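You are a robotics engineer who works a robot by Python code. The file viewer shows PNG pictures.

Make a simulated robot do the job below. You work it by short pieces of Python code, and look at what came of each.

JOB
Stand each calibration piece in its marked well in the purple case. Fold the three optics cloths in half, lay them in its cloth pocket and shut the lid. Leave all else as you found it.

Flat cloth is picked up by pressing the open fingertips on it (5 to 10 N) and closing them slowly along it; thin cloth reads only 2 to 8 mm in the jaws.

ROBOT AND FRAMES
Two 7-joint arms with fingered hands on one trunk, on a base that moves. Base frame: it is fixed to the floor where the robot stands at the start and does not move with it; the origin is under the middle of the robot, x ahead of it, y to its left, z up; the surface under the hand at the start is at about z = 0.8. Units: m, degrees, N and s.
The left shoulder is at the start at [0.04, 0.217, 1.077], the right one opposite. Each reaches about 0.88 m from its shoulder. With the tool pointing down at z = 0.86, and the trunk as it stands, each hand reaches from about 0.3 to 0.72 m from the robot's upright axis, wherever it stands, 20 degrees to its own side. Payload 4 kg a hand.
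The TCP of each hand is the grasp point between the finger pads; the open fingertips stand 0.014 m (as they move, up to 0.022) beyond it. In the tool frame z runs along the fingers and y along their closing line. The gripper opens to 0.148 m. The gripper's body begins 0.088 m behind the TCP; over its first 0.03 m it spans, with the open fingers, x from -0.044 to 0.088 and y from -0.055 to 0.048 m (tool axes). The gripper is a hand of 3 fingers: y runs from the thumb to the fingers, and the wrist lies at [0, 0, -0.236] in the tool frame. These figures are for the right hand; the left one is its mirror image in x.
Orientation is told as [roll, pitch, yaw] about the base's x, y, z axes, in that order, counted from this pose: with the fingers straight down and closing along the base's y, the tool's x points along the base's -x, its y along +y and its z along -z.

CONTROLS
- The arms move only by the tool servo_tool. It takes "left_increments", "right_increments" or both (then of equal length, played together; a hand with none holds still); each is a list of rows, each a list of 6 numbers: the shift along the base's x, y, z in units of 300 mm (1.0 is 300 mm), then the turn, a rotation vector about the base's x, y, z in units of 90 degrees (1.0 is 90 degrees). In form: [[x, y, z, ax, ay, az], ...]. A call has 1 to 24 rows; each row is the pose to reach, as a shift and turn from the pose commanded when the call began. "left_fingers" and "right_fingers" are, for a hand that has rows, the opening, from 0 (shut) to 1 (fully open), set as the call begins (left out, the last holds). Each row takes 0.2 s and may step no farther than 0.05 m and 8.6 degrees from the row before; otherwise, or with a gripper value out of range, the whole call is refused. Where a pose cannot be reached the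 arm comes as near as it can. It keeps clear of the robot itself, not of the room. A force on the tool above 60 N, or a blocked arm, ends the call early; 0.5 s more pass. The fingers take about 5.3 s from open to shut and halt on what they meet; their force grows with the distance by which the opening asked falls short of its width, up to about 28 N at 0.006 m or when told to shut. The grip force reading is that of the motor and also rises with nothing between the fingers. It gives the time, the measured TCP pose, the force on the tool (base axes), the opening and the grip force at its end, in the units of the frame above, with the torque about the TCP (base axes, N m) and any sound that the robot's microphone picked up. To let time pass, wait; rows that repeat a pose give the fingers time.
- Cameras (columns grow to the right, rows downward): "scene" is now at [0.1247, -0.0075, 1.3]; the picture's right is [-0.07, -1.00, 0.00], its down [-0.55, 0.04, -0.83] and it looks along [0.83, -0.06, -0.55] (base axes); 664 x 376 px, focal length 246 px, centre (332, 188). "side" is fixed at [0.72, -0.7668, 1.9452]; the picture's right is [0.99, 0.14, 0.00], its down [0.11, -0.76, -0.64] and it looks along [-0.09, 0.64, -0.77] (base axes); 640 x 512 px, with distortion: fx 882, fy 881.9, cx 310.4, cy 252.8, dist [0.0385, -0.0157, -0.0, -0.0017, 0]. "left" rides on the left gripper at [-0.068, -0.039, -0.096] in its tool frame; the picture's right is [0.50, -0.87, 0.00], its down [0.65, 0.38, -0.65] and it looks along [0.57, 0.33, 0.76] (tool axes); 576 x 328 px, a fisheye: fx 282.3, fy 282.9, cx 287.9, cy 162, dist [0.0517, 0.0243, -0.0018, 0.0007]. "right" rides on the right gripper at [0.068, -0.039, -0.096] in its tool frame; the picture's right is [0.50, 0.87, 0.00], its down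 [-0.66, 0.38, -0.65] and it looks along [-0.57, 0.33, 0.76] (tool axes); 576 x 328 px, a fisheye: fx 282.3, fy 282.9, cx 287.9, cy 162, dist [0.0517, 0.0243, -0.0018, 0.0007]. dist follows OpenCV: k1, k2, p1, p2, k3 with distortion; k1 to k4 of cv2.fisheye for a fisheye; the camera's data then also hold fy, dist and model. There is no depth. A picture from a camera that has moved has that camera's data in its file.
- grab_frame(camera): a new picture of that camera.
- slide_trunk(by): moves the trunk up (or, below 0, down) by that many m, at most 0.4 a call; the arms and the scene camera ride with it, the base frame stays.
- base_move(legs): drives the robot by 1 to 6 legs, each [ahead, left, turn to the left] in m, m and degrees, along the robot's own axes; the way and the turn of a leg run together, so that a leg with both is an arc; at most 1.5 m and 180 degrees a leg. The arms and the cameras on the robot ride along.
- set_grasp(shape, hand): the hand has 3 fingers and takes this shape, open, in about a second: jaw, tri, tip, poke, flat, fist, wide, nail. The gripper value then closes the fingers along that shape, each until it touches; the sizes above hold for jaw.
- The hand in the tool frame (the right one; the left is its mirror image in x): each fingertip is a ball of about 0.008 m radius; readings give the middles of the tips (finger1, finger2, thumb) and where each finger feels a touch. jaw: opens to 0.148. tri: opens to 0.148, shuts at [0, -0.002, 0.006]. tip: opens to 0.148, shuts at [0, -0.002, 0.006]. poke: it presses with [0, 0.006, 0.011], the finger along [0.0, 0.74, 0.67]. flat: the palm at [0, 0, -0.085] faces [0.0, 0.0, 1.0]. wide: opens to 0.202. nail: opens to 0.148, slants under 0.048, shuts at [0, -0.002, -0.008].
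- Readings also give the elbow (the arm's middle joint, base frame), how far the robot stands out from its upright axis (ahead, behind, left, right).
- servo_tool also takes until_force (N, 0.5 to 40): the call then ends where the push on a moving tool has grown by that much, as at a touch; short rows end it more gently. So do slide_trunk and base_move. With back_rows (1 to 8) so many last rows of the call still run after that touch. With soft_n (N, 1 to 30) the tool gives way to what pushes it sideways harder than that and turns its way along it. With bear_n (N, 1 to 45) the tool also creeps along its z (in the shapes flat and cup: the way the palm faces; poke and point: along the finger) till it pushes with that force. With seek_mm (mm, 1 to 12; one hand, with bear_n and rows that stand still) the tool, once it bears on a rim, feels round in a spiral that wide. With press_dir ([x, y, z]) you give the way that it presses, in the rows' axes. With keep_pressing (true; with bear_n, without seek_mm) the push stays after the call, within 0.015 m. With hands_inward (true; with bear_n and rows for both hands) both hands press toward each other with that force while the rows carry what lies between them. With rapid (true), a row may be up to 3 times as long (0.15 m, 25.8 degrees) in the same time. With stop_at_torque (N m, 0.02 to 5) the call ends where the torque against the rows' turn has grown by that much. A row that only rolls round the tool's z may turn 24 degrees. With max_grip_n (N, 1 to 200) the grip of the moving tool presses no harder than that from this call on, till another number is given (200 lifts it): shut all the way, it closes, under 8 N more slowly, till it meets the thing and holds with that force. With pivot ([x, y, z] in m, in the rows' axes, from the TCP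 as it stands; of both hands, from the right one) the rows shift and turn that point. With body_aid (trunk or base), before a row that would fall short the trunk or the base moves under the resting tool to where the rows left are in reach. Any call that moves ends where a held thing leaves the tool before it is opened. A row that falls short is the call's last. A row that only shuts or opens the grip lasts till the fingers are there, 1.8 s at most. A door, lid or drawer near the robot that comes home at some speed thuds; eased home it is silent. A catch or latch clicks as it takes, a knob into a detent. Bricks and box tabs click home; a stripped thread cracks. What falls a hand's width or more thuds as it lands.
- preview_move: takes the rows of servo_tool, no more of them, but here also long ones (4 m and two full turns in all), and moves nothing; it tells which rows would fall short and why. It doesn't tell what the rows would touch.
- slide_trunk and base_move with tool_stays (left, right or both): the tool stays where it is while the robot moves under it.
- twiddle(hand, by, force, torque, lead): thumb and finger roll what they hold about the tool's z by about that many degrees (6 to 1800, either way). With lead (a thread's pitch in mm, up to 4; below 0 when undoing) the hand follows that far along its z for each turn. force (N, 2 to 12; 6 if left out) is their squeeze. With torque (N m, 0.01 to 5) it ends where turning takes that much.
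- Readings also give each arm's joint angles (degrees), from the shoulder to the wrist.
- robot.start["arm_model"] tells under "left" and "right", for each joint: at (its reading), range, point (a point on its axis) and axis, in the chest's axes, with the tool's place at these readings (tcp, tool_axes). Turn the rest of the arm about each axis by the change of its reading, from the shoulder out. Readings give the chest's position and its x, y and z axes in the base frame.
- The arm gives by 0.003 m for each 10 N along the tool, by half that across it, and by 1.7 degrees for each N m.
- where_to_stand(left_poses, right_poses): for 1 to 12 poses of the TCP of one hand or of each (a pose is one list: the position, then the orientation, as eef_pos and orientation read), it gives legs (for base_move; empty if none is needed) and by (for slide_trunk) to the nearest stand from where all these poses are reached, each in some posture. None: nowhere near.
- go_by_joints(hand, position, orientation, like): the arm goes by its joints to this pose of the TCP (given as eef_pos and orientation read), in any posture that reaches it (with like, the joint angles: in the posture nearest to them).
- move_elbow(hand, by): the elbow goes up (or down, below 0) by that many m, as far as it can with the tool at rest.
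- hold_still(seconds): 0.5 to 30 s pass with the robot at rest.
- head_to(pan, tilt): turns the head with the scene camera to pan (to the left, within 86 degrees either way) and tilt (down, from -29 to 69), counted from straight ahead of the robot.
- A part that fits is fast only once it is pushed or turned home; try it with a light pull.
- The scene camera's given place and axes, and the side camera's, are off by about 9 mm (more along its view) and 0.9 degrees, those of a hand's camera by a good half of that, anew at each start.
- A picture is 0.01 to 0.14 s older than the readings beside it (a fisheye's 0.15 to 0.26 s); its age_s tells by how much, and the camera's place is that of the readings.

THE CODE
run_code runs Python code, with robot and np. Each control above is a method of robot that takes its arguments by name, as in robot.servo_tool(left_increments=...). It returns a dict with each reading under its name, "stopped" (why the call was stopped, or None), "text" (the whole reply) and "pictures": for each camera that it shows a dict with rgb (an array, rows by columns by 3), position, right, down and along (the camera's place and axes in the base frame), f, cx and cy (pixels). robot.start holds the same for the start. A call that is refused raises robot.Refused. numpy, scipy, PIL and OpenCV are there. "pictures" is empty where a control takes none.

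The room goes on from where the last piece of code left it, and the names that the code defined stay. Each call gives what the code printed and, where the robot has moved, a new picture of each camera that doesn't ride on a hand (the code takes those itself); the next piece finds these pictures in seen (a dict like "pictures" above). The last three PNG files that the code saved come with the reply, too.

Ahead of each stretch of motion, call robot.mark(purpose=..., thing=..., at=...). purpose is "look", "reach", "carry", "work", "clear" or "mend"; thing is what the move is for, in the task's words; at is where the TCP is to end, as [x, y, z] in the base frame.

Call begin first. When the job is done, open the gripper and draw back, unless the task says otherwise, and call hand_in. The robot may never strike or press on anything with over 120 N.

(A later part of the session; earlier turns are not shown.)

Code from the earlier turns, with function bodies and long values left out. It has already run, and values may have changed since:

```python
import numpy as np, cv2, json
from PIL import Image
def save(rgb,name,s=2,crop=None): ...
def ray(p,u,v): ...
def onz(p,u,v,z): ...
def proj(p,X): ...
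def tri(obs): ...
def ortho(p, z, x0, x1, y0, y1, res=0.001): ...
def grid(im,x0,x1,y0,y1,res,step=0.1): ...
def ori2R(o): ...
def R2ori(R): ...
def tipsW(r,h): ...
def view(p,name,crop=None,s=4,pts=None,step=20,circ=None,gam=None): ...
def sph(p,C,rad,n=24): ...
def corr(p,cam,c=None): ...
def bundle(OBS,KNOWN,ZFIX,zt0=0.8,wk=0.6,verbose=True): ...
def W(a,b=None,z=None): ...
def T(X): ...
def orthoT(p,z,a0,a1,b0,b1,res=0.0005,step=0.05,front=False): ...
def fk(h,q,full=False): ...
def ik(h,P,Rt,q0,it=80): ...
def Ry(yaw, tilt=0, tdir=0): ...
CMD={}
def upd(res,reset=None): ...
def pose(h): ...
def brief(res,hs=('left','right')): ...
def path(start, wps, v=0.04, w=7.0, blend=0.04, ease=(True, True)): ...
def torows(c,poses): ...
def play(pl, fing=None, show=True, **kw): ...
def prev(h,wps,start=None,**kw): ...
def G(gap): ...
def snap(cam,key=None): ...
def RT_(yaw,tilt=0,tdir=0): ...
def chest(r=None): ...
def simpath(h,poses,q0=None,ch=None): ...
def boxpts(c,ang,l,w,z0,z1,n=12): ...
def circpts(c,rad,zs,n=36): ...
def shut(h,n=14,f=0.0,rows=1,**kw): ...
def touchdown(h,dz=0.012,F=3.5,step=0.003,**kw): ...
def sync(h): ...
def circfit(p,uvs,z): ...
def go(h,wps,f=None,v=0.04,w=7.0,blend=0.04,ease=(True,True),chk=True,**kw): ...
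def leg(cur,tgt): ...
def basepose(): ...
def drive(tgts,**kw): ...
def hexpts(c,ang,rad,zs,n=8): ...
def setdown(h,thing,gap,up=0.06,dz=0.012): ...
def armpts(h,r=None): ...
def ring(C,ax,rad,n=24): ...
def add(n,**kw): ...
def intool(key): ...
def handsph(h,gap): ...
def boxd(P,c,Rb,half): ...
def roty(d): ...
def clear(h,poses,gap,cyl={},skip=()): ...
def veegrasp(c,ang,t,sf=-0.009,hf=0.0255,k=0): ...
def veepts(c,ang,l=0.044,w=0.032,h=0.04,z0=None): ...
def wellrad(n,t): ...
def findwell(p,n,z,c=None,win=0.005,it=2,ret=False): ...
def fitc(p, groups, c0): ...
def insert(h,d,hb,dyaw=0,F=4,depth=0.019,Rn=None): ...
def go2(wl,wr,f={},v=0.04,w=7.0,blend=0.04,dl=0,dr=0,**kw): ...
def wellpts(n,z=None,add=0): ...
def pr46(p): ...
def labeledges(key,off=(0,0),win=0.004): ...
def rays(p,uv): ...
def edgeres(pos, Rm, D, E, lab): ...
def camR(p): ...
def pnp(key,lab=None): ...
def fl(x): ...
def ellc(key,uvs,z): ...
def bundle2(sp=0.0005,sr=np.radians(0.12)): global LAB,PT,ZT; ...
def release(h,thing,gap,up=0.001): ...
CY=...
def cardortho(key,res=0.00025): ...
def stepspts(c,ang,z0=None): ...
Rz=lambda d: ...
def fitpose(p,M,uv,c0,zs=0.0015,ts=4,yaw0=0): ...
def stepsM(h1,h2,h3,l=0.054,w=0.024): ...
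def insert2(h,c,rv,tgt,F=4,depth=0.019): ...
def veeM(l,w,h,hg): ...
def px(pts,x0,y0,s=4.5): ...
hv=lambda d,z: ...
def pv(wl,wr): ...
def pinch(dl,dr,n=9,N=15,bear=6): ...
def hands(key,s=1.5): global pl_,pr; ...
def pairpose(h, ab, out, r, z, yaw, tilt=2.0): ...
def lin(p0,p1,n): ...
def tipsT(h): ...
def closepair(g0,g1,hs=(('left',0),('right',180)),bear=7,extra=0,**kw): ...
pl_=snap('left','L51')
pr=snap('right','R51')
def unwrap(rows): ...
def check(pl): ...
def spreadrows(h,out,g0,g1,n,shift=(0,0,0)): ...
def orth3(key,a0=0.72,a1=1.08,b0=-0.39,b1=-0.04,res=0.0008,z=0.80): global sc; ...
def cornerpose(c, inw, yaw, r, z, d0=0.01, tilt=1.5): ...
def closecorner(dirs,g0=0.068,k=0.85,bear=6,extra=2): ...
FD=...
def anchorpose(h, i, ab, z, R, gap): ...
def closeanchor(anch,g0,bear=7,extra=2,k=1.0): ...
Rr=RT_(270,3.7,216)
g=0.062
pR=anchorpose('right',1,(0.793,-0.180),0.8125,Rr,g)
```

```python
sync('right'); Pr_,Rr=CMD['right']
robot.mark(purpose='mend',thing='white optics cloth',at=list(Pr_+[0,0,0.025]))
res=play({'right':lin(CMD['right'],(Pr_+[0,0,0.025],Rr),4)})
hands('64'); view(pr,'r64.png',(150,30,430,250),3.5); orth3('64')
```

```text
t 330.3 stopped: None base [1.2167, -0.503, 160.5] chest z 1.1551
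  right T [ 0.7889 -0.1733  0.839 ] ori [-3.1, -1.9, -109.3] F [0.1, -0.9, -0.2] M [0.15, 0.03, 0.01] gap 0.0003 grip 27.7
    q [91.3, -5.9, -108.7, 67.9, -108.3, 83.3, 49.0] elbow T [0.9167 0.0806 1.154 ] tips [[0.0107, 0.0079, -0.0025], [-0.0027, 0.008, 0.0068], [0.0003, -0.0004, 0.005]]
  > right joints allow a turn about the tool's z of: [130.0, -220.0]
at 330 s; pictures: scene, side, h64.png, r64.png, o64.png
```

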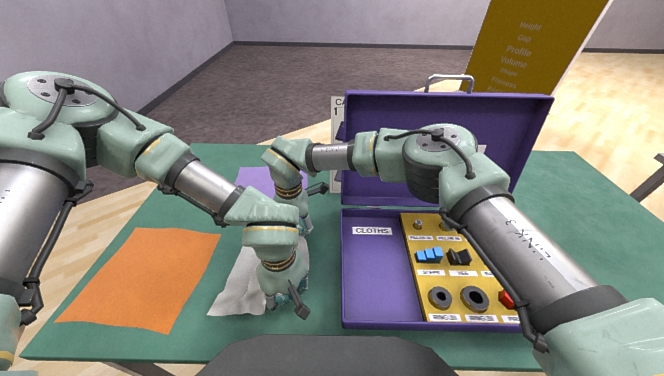

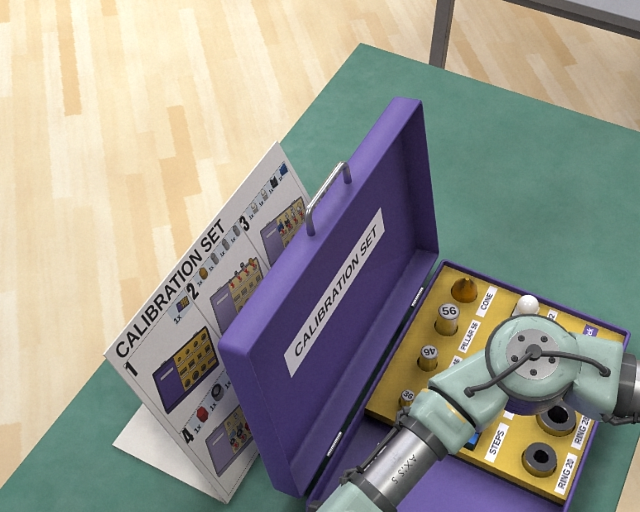

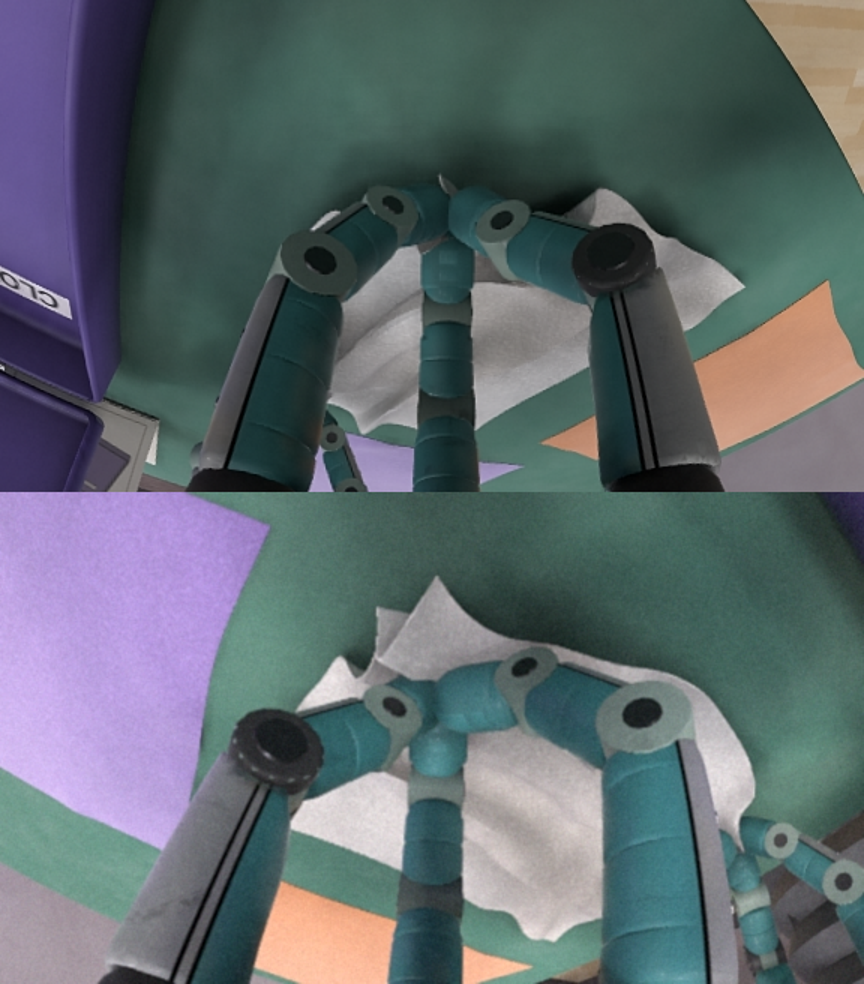

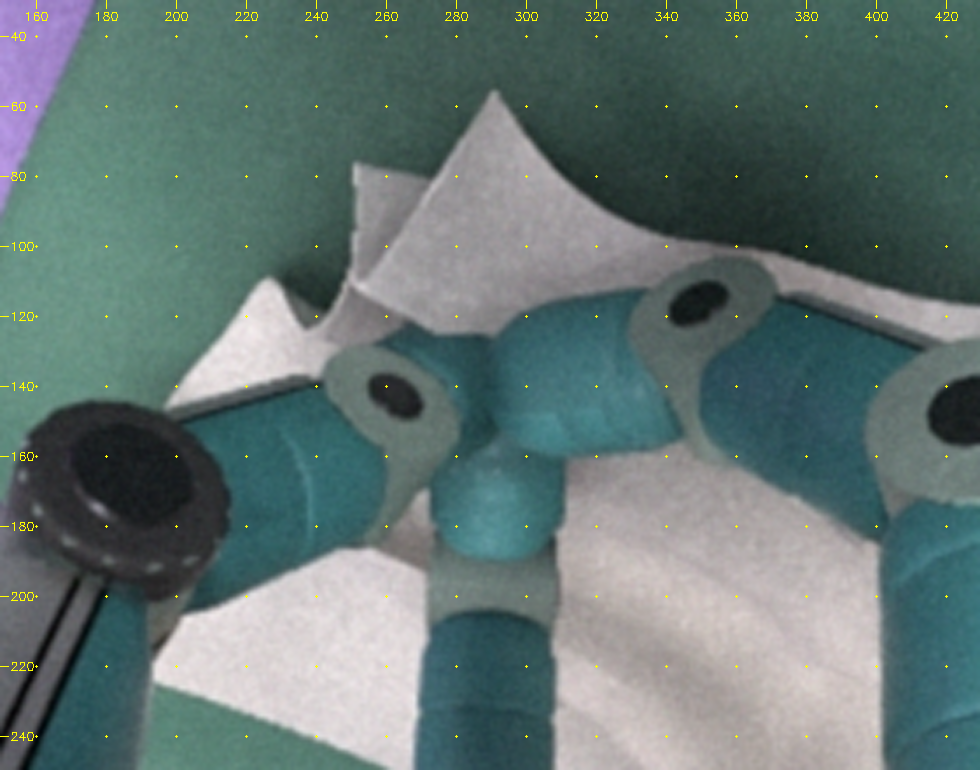

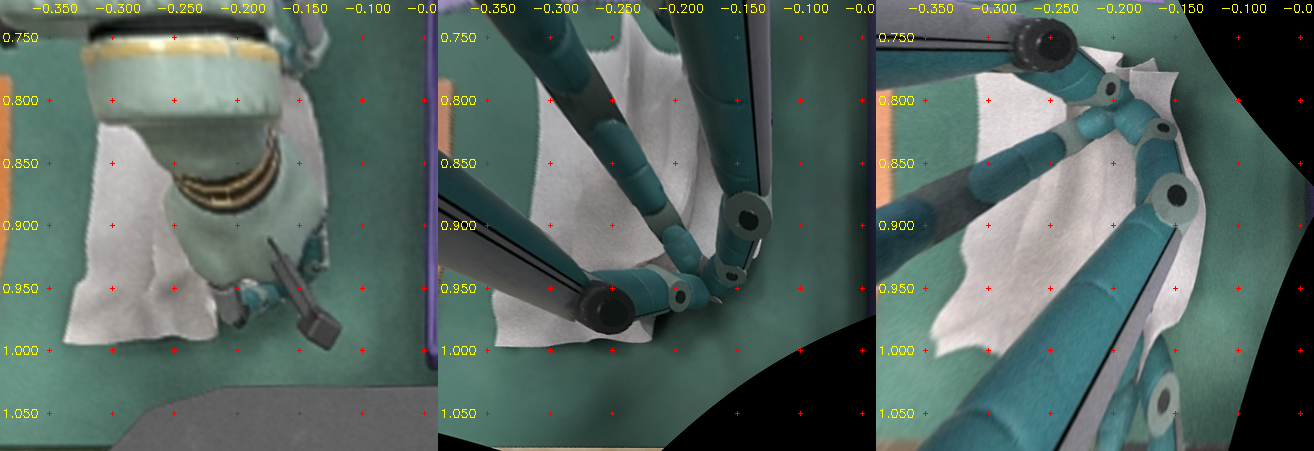

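```python
sync('left'); sync('right'); Pl,Rl=CMD['left']; Pr_,Rr=CMD['right']
robot.mark(purpose='carry',thing='white optics cloth',at=list(W(0.768,-0.15,1.085)))
res=go2([(W(0.952,-0.17,0.93),RT_(62)),(W(0.950,-0.15,1.085),RT_(62))],[(W(0.772,-0.17,0.93),RT_(270)),(W(0.768,-0.15,1.085),RT_(270))],{},v=0.02,blend=0.04)
hands('65'); sc=snap('scene','S65'); view(sc,'s65.png',(150,60,450,376),3)
```

```text
rows 15 least hand distance 0.172
t 333.7 stopped: None base [1.2167, -0.503, 160.5] chest z 1.1552
  left T [ 0.9499 -0.1508  1.085 ] ori [-0.2, -0.1, 42.4] F [-1.3, -0.2, -0.5] M [0.09, -0.13, -0.01] gap 0.0013 grip 27.9
    q [130.9, 25.5, -107.0, 118.5, -83.1, 91.0, -151.9] elbow T [ 1.0126 -0.418   1.373 ] tips [[-0.0059, 0.002, 0.0072], [0.0089, 0.0028, 0.0059], [0.0002, -0.0095, 0.0051]]
  right T [ 0.7678 -0.1499  1.0853] ori [0.0, 0.0, -109.3] F [0.9, -1.2, -0.2] M [0.16, 0.09, -0.02] gap 0.0003 grip 28.2
    q [115.5, -8.1, -106.5, 51.2, -94.4, 111.1, 19.6] elbow T [0.9505 0.0661 1.302 ] tips [[0.0107, 0.0079, -0.0025], [-0.0027, 0.008, 0.0068], [0.0003, -0.0004, 0.005]]
  > left joints allow a turn about the tool's z of: [20.0, -350.0]
  > right joints allow a turn about the tool's z of: [150.0, -190.0]
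at 336 s; pictures: scene, side, h65.png, s65.png
```

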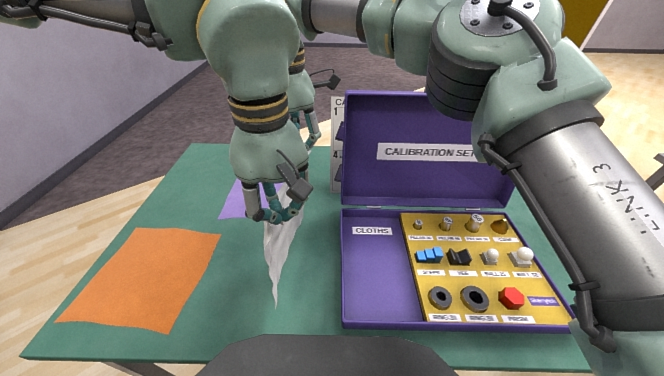

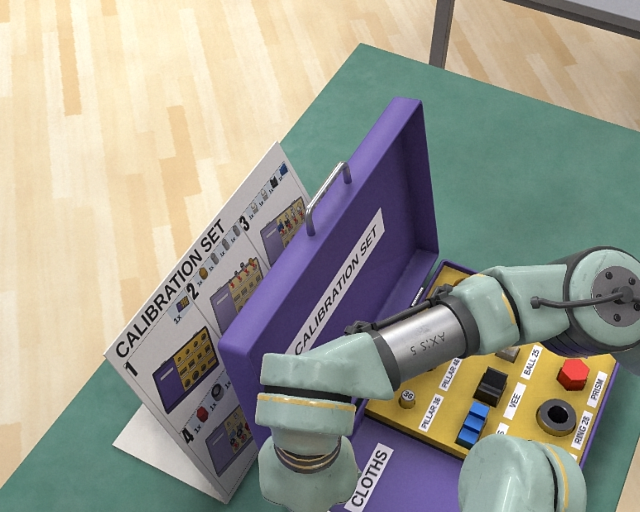

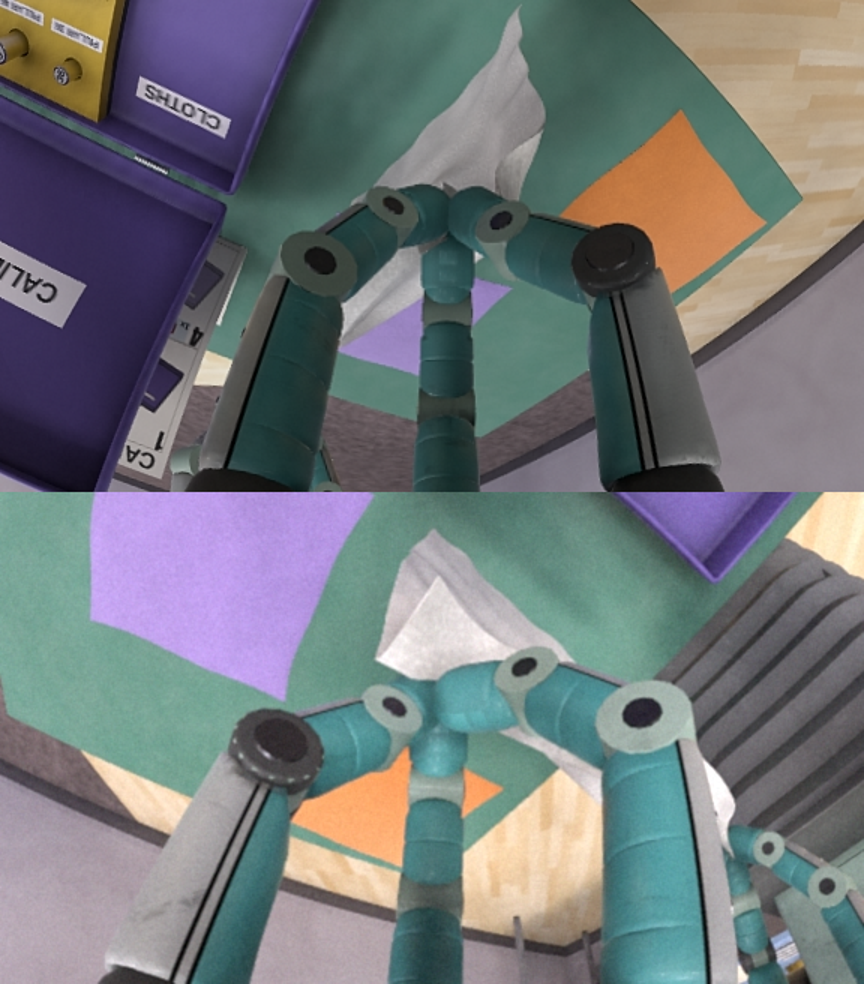

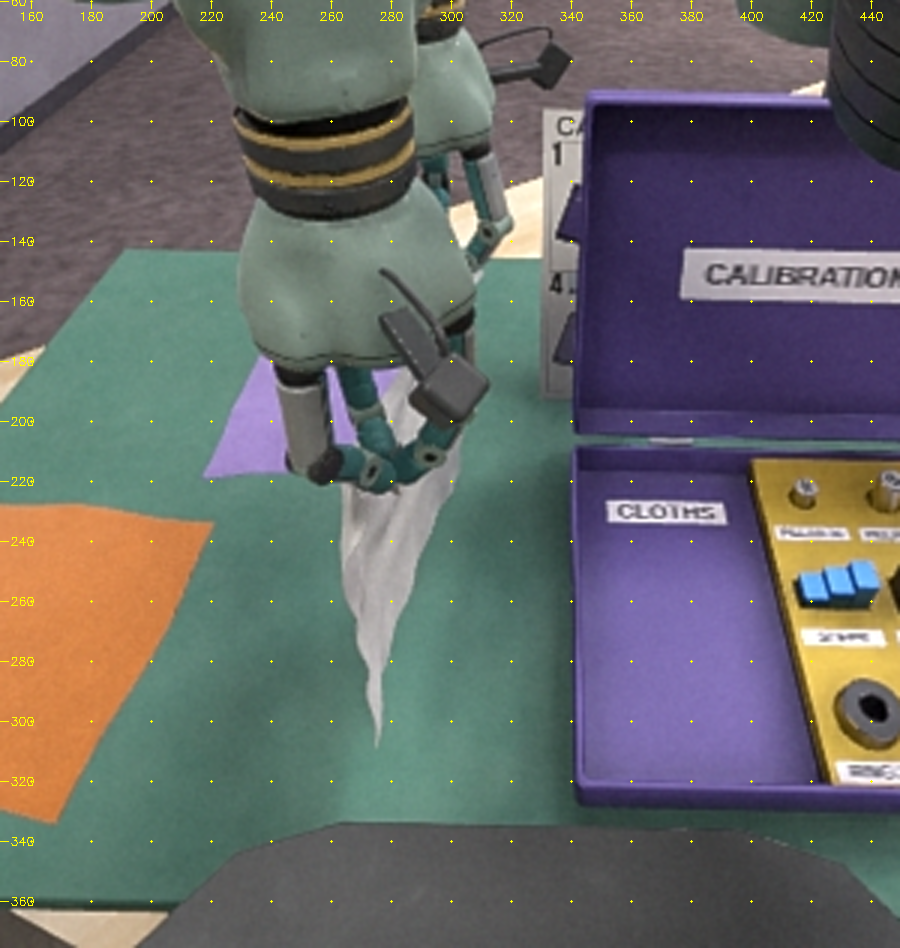

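```python
def onb(p,u,v,b):
    c=T(np.array(p['position'])); q=T(onz(p,u,v,0.8)); d=q-c; return c+d*(b-c[1])/d[1]
print('near bottom',T(tri([(sc,275.5,308),(pl_,346.7,3.5)])[0]))
print('far bottom on plane',[np.round(onb(pr,288.7,24.5,b),3) for b in(-0.14,-0.15,-0.16)])
view(pl_,'l65.png',(210,0,410,240),4,gam=0.8)
Image.fromarray(orthoT(sc,0.803,0.68,1.04,-0.08,0.18,0.0004,step=0.02,front=True)).save('o65.png')
```

```text
near bottom [ 1.0149 -0.1737  0.8954]
far bottom on plane [array([ 0.769, -0.14 ,  0.9  ]), array([ 0.775, -0.15 ,  0.851]), array([ 0.781, -0.16 ,  0.801])]
at 336 s; pictures: l65.png, o65.png
```

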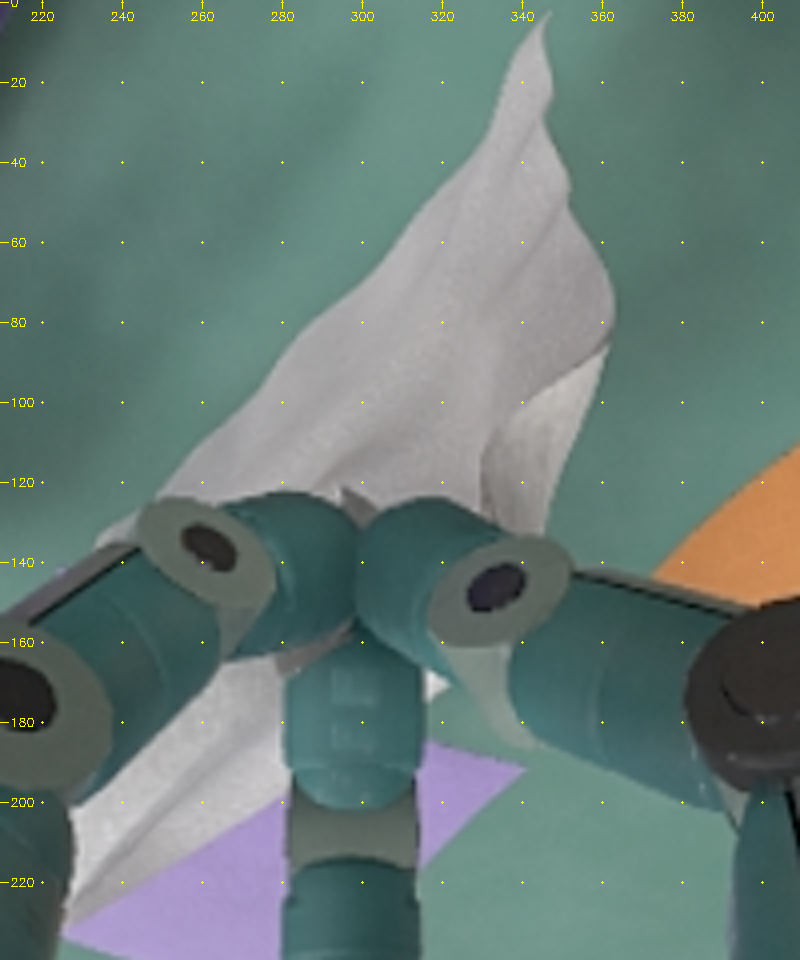

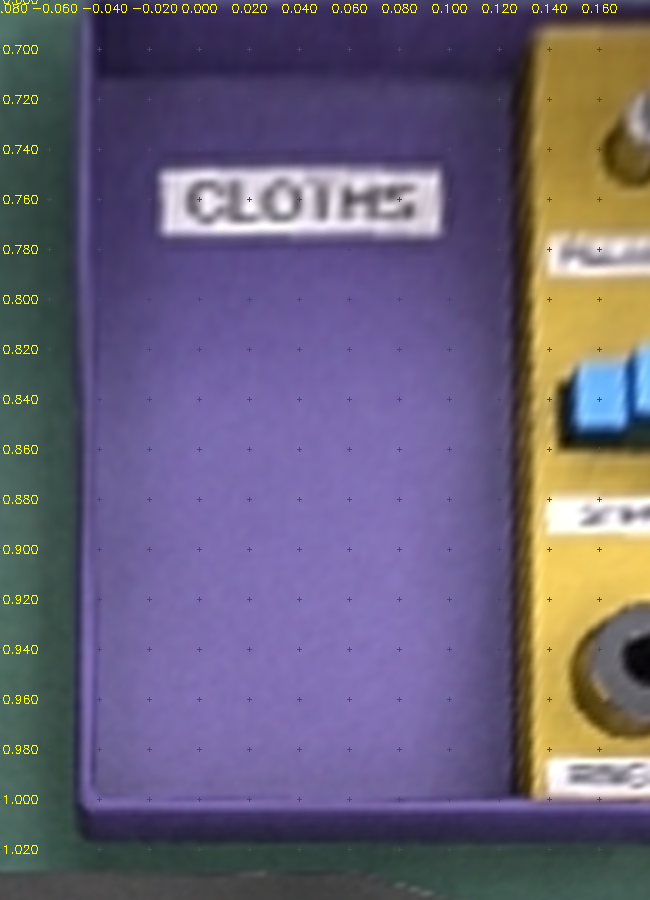

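```python
ZP=0.803
HR,HL=0.226,0.193; AR,AL=0.769,0.948; BE=0.092
robot.mark(purpose='carry',thing='white optics cloth',at=list(W(AR,BE,ZP+0.012+HR+0.006)))
wl=[(W(AL,-0.05,1.062),RT_(66)),(W(AL,BE,1.052),RT_(70)),(W(AL,BE,ZP+0.012+HL+0.006),RT_(70))]
wr=[(W(AR,-0.05,1.09),RT_(270)),(W(AR,BE,1.085),RT_(270)),(W(AR,BE,ZP+0.012+HR+0.006),RT_(270))]
res=go2(wl,wr,{},v=0.016,blend=0.03)
hands('66'); sc=snap('scene','S66'); sd=snap('side','D66'); view(sc,'s66.png',(300,100,520,340),4)
```

```text
rows 20 least hand distance 0.181
t 339.9 stopped: None base [1.2167, -0.503, 160.5] chest z 1.1554
  left T [0.9481 0.095  1.0146] ori [0.2, -0.1, 50.3] F [-2.2, 0.7, 0.2] M [-0.01, -0.11, 0.0] gap 0.0013 grip 27.9
    q [120.1, -12.8, -104.7, 88.3, -83.4, 84.9, -132.5] elbow T [ 0.9708 -0.1771  1.325 ] tips [[-0.0059, 0.002, 0.0072], [0.0089, 0.0028, 0.0059], [0.0002, -0.0095, 0.0051]]
  right T [0.7691 0.0943 1.0467] ori [0.0, -0.1, -109.8] F [1.5, -1.3, -0.1] M [0.09, 0.02, -0.01] gap 0.0003 grip 27.8
    q [116.3, 27.8, -110.4, 84.0, -98.6, 103.1, 19.2] elbow T [0.9713 0.292  1.296 ] tips [[0.0107, 0.0079, -0.0025], [-0.0027, 0.008, 0.0068], [0.0003, -0.0004, 0.005]]
  > left joints allow a turn about the tool's z of: [30.0, -230.0]
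  > right joints allow a turn about the tool's z of: [180.0, -190.0]
at 341 s; pictures: scene, side, h66.png, s66.png
```

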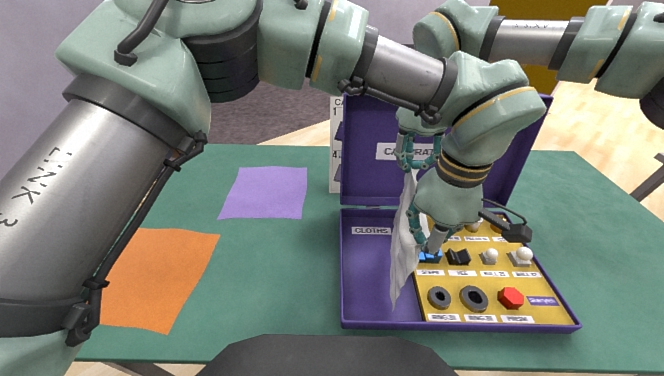

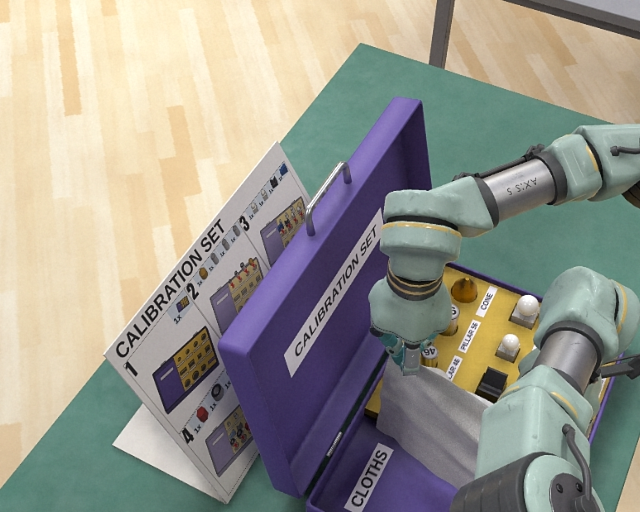

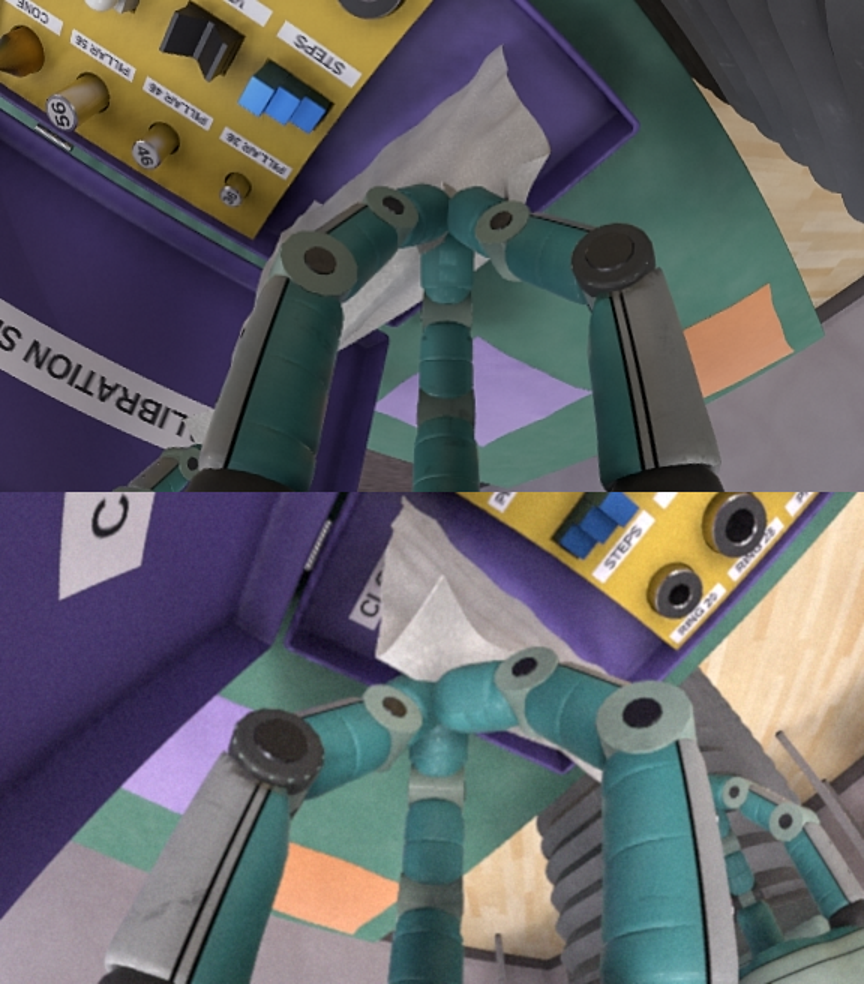

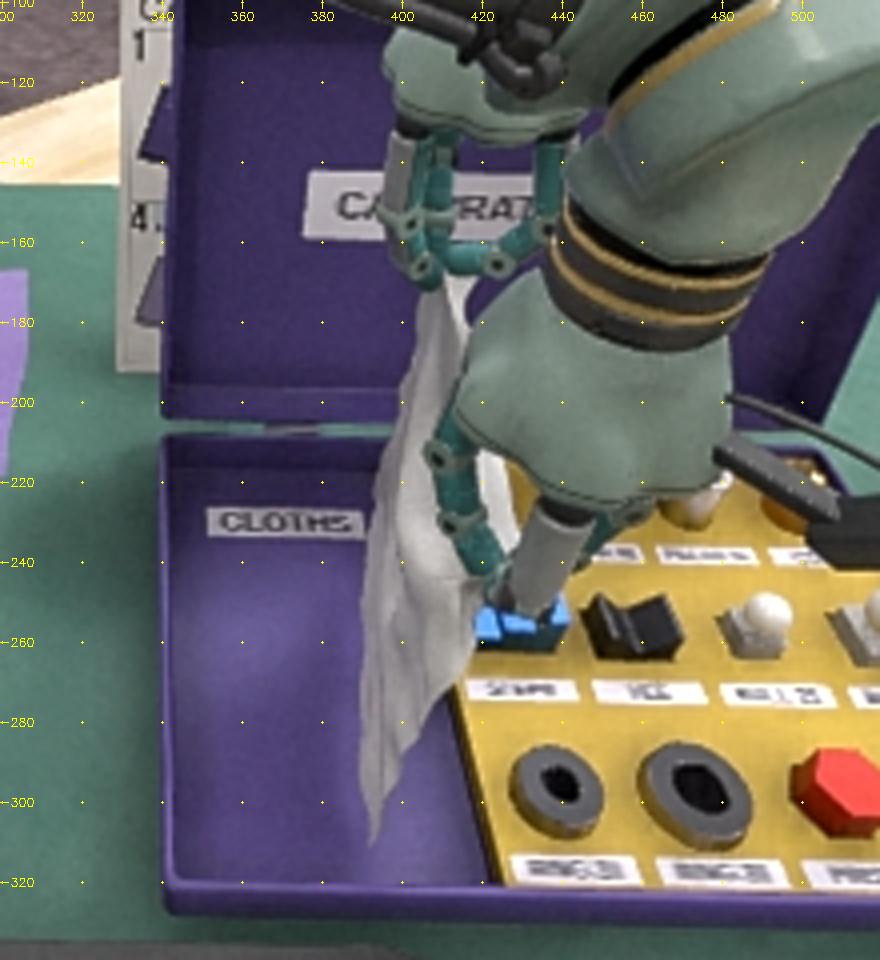

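```python
print('near',T(tri([(sc,392.5,311),(pl_,334.3,30)])[0]),tri([(sc,392.5,311),(pl_,334.3,30)])[1])
print('far',T(tri([(sd,377,429),(pr,268.7,3)])[0]),tri([(sd,377,429),(pr,268.7,3)])[1])
view(sd,'d66.png',(320,340,520,512),4)
```

```text
near [0.9834 0.0645 0.808 ] [np.float64(0.0012130794824184526), np.float64(0.001213079482418533)]
far [0.7446 0.1062 0.8231] [np.float64(0.0005667058847815756), np.float64(0.0005667058847816547)]
at 341 s; pictures: d66.png
```

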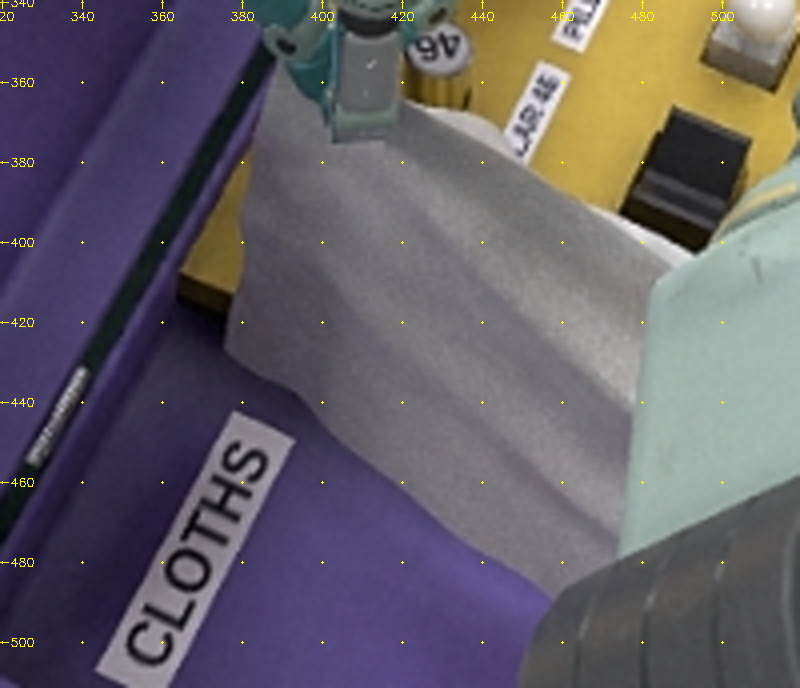

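```python
FB=-0.019
robot.mark(purpose='work',thing='white optics cloth',at=list(W(AR,FB,0.917)))
wl=[(W(AL,0.116,1.024),RT_(70)),(W(AL,0.114,1.012),RT_(70)),(W(AL,FB+0.008,0.900),RT_(70))]
wr=[(W(AR-0.003,0.084,1.041),RT_(270)),(W(AR-0.003,0.082,1.028),RT_(270)),(W(AR-0.003,FB-0.004,0.917),RT_(270))]
sync('left'); sync('right')
def seq(h,wps,ns):
    out=[]; cur=CMD[h]
    for w,n in zip(wps,ns): out+=lin(cur,w,n); cur=w
    return out
rows={'left':seq('left',wl,[5,3,14]),'right':seq('right',wr,[5,3,14])}
check(rows); res=play(rows)
hands('67'); sc=snap('scene','S67'); sd=snap('side','D67'); view(sc,'s67.png',(300,140,500,340),4); view(sd,'d67.png',(280,340,520,512),4)
```

```text
t 346.3 stopped: None base [1.2167, -0.503, 160.5] chest z 1.1554
  left T [ 0.9478 -0.0133  0.8997] ori [0.0, 0.3, 50.7] F [-0.8, 0.1, -0.3] M [0.09, 0.07, 0.01] gap 0.0013 grip 28.0
    q [110.8, -0.6, -115.9, 110.0, -96.9, 70.4, -116.8] elbow T [ 0.9308 -0.256   1.273 ] tips [[-0.0059, 0.002, 0.0072], [0.0089, 0.0028, 0.0059], [0.0002, -0.0095, 0.0051]]
  right T [ 0.766  -0.0259  0.9167] ori [0.1, -0.1, -109.3] F [1.3, -0.7, 0.0] M [0.05, 0.06, -0.01] gap 0.0003 grip 27.4
    q [100.7, 13.4, -108.4, 80.0, -103.8, 91.0, 36.2] elbow T [0.9198 0.2037 1.214 ] tips [[0.0107, 0.0079, -0.0025], [-0.0027, 0.008, 0.0068], [0.0003, -0.0004, 0.005]]
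  > left joints allow a turn about the tool's z of: [50.0, -330.0]
  > right joints allow a turn about the tool's z of: [140.0, -200.0]
at 346 s; pictures: scene, side, h67.png, s67.png, d67.png
```

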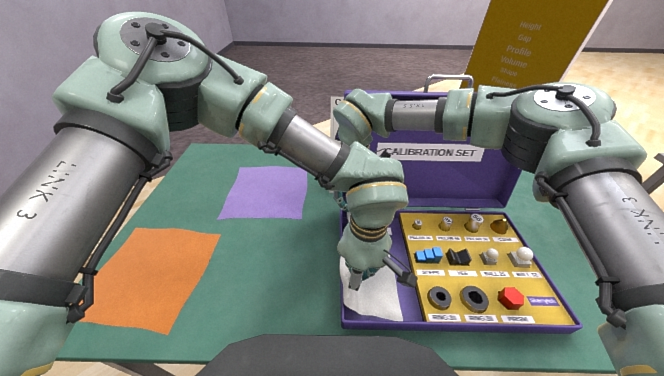

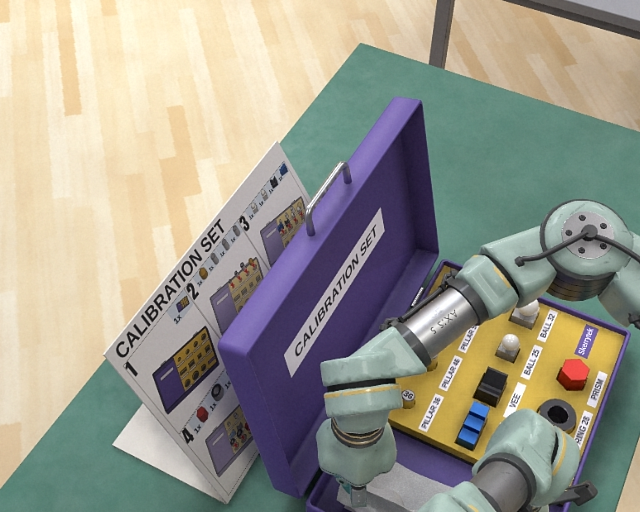

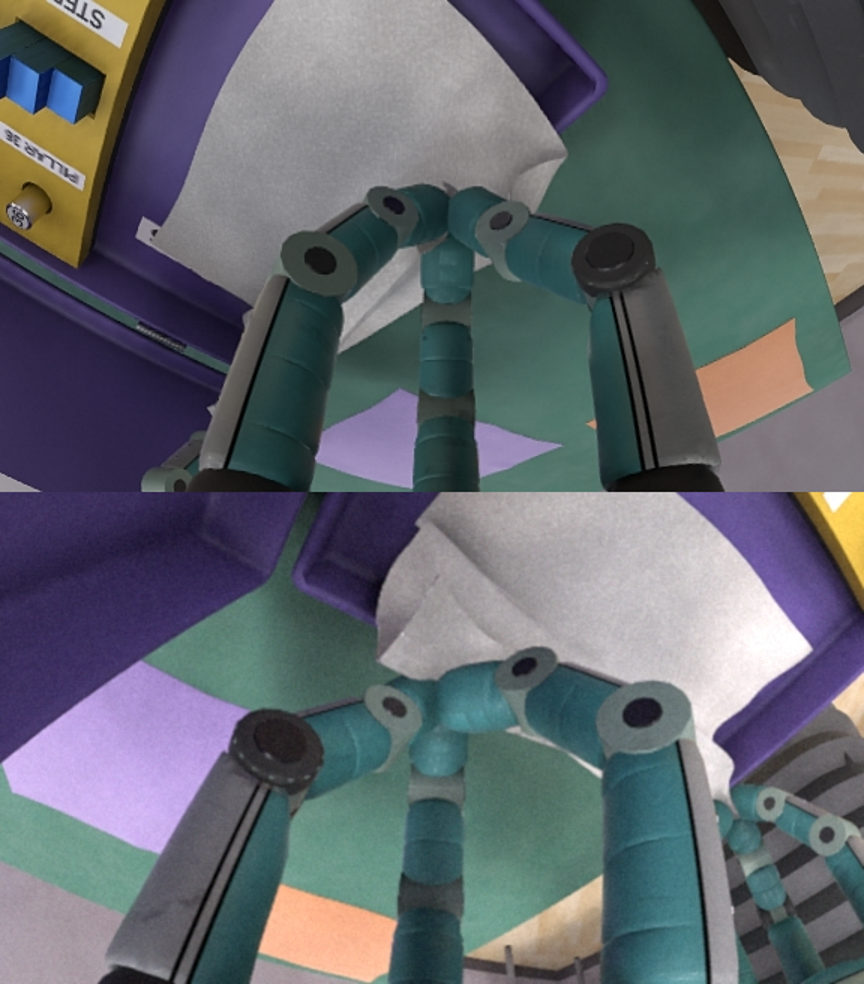

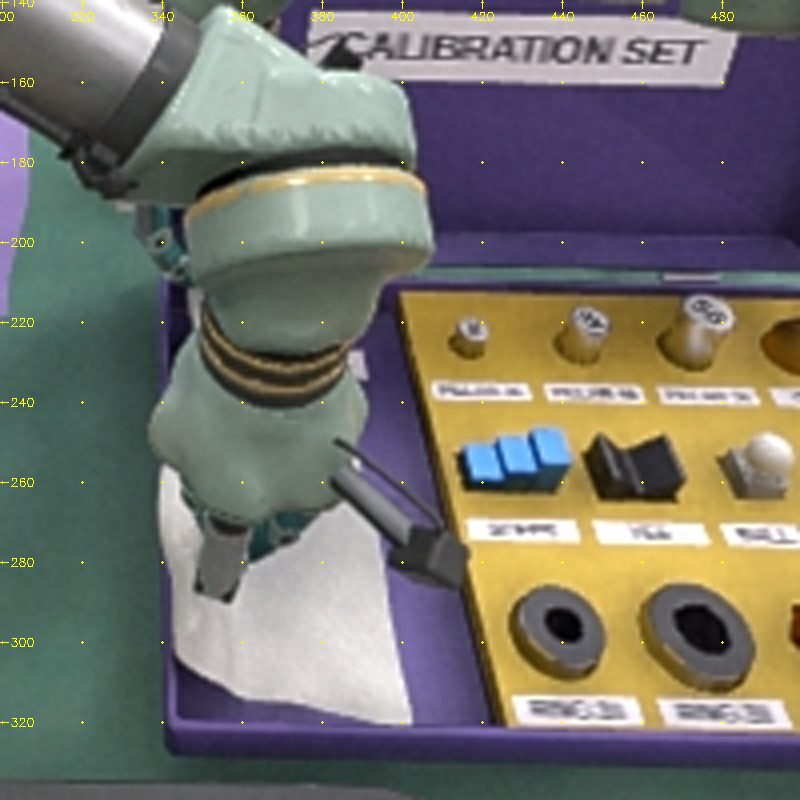

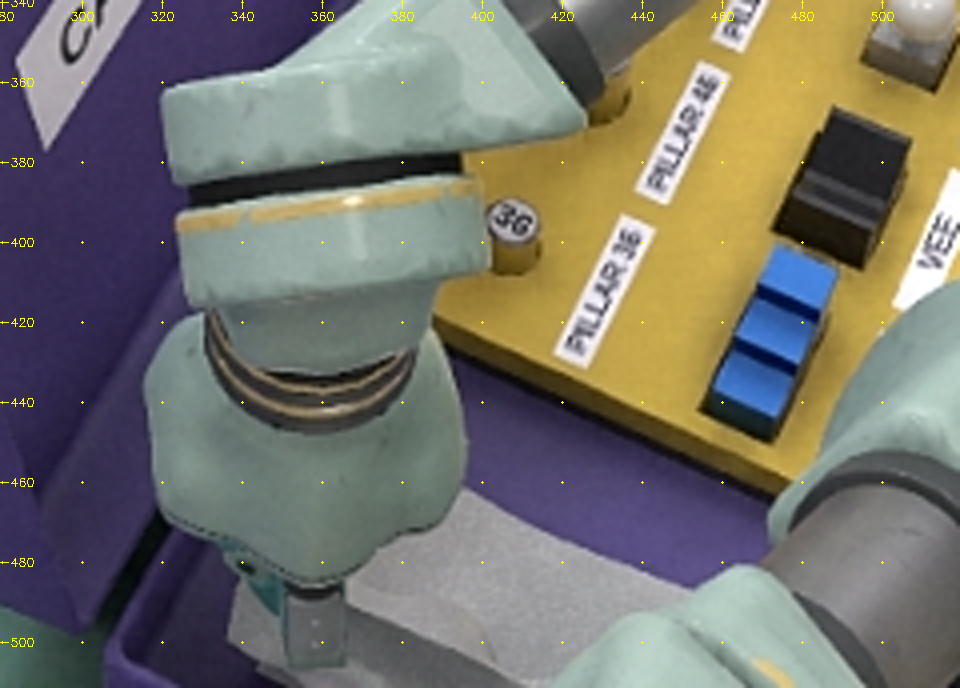

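```python
def orthP(key,ps,z=0.805):
    Image.fromarray(np.hstack([orthoT(p,z,0.69,1.03,-0.08,0.15,0.0007,step=0.025,front=True) for p in ps])).save('o'+key+'.png')
orthP('67',[sc,sd,pl_,pr])
```

```text
at 346 s; pictures: o67.png
```

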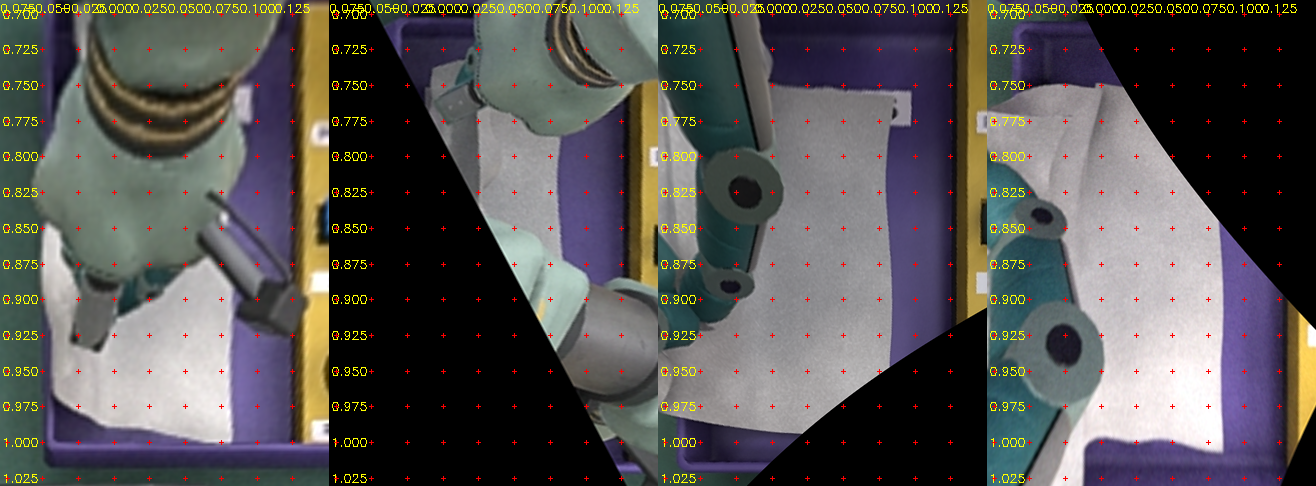

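```python
robot.mark(purpose='work',thing='white optics cloth',at=list(W(0.779,0.080,0.829)))
wr=[(W(a,b,z),RT_(270)) for a,b,z in[(0.770,-0.016,0.904),(0.777,0.034,0.873),(0.779,0.068,0.846),(0.779,0.080,0.829)]]
wl=[(W(a,b,z),RT_(70)) for a,b,z in[(0.952,-0.009,0.888),(0.959,0.025,0.863),(0.961,0.051,0.842),(0.961,0.060,0.829)]]
sync('left'); sync('right')
rows={'left':seq('left',wl,[2,5,4,3]),'right':seq('right',wr,[2,5,4,3])}
for h in rows: print(clear(h,rows[h][-3:],0.03,CY,skip=('case',)))
check(rows); res=play(rows)
hands('68'); sc=snap('scene','S68'); sd=snap('side','D68'); orthP('68',[sc,sd,pl_,pr],0.808)
```

```text
{'lid': (0.2072, 8), 'card': (0.3059, 8), 'table': (0.017, 0), 'ring28': (0.0911, 21), 'p36': (0.1716, 21), 'p46': (0.1996, 21), 'prism': (0.1677, 21), 'p56': (0.2449, 21), 'cone': (0.3007, 21), 'ring20': (0.0261, 19), 'ball25': (0.1935, 21), 'stepsT': (0.084, 21), 'vee': (0.1196, 21), 'ball32': (0.2609, 21), 'ball32c': (0.2542, 21)}
{'lid': (0.0164, 34), 'card': (0.1226, 32), 'table': (0.017, 0), 'ring28': (0.1573, 8), 'p36': (0.0346, 7), 'p46': (0.0859, 47), 'prism': (0.2116, 8), 'p56': (0.1371, 47), 'cone': (0.2041, 47), 'ring20': (0.1303, 8), 'ball25': (0.1709, 8), 'stepsT': (0.053, 8), 'vee': (0.0933, 8), 'ball32': (0.2365, 47), 'ball32c': (0.2339, 8)}
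t 349.6 stopped: None base [1.2167, -0.503, 160.5] chest z 1.1554
  left T [0.9611 0.0608 0.8292] ori [0.2, -0.1, 50.7] F [-1.8, -0.2, 0.6] M [0.2, -0.03, -0.01] gap 0.0013 grip 27.8
    q [101.5, -13.1, -118.7, 97.8, -100.8, 67.8, -112.5] elbow T [ 0.9319 -0.1781  1.212 ] tips [[-0.0059, 0.002, 0.0072], [0.0089, 0.0028, 0.0059], [0.0002, -0.0095, 0.0051]]
  right T [0.7791 0.0811 0.8294] ori [0.1, -0.2, -109.4] F [1.4, -1.4, 0.0] M [0.08, 0.0, -0.01] gap 0.0003 grip 28.6
    q [93.5, 27.5, -112.5, 88.8, -109.8, 81.8, 36.4] elbow T [0.94   0.2904 1.165 ] tips [[0.0107, 0.0079, -0.0025], [-0.0027, 0.008, 0.0068], [0.0003, -0.0004, 0.005]]
  > left joints allow a turn about the tool's z of: [50.0, -320.0]
  > right joints allow a turn about the tool's z of: [160.0, -210.0]
at 350 s; pictures: scene, side, h68.png, o68.png
```

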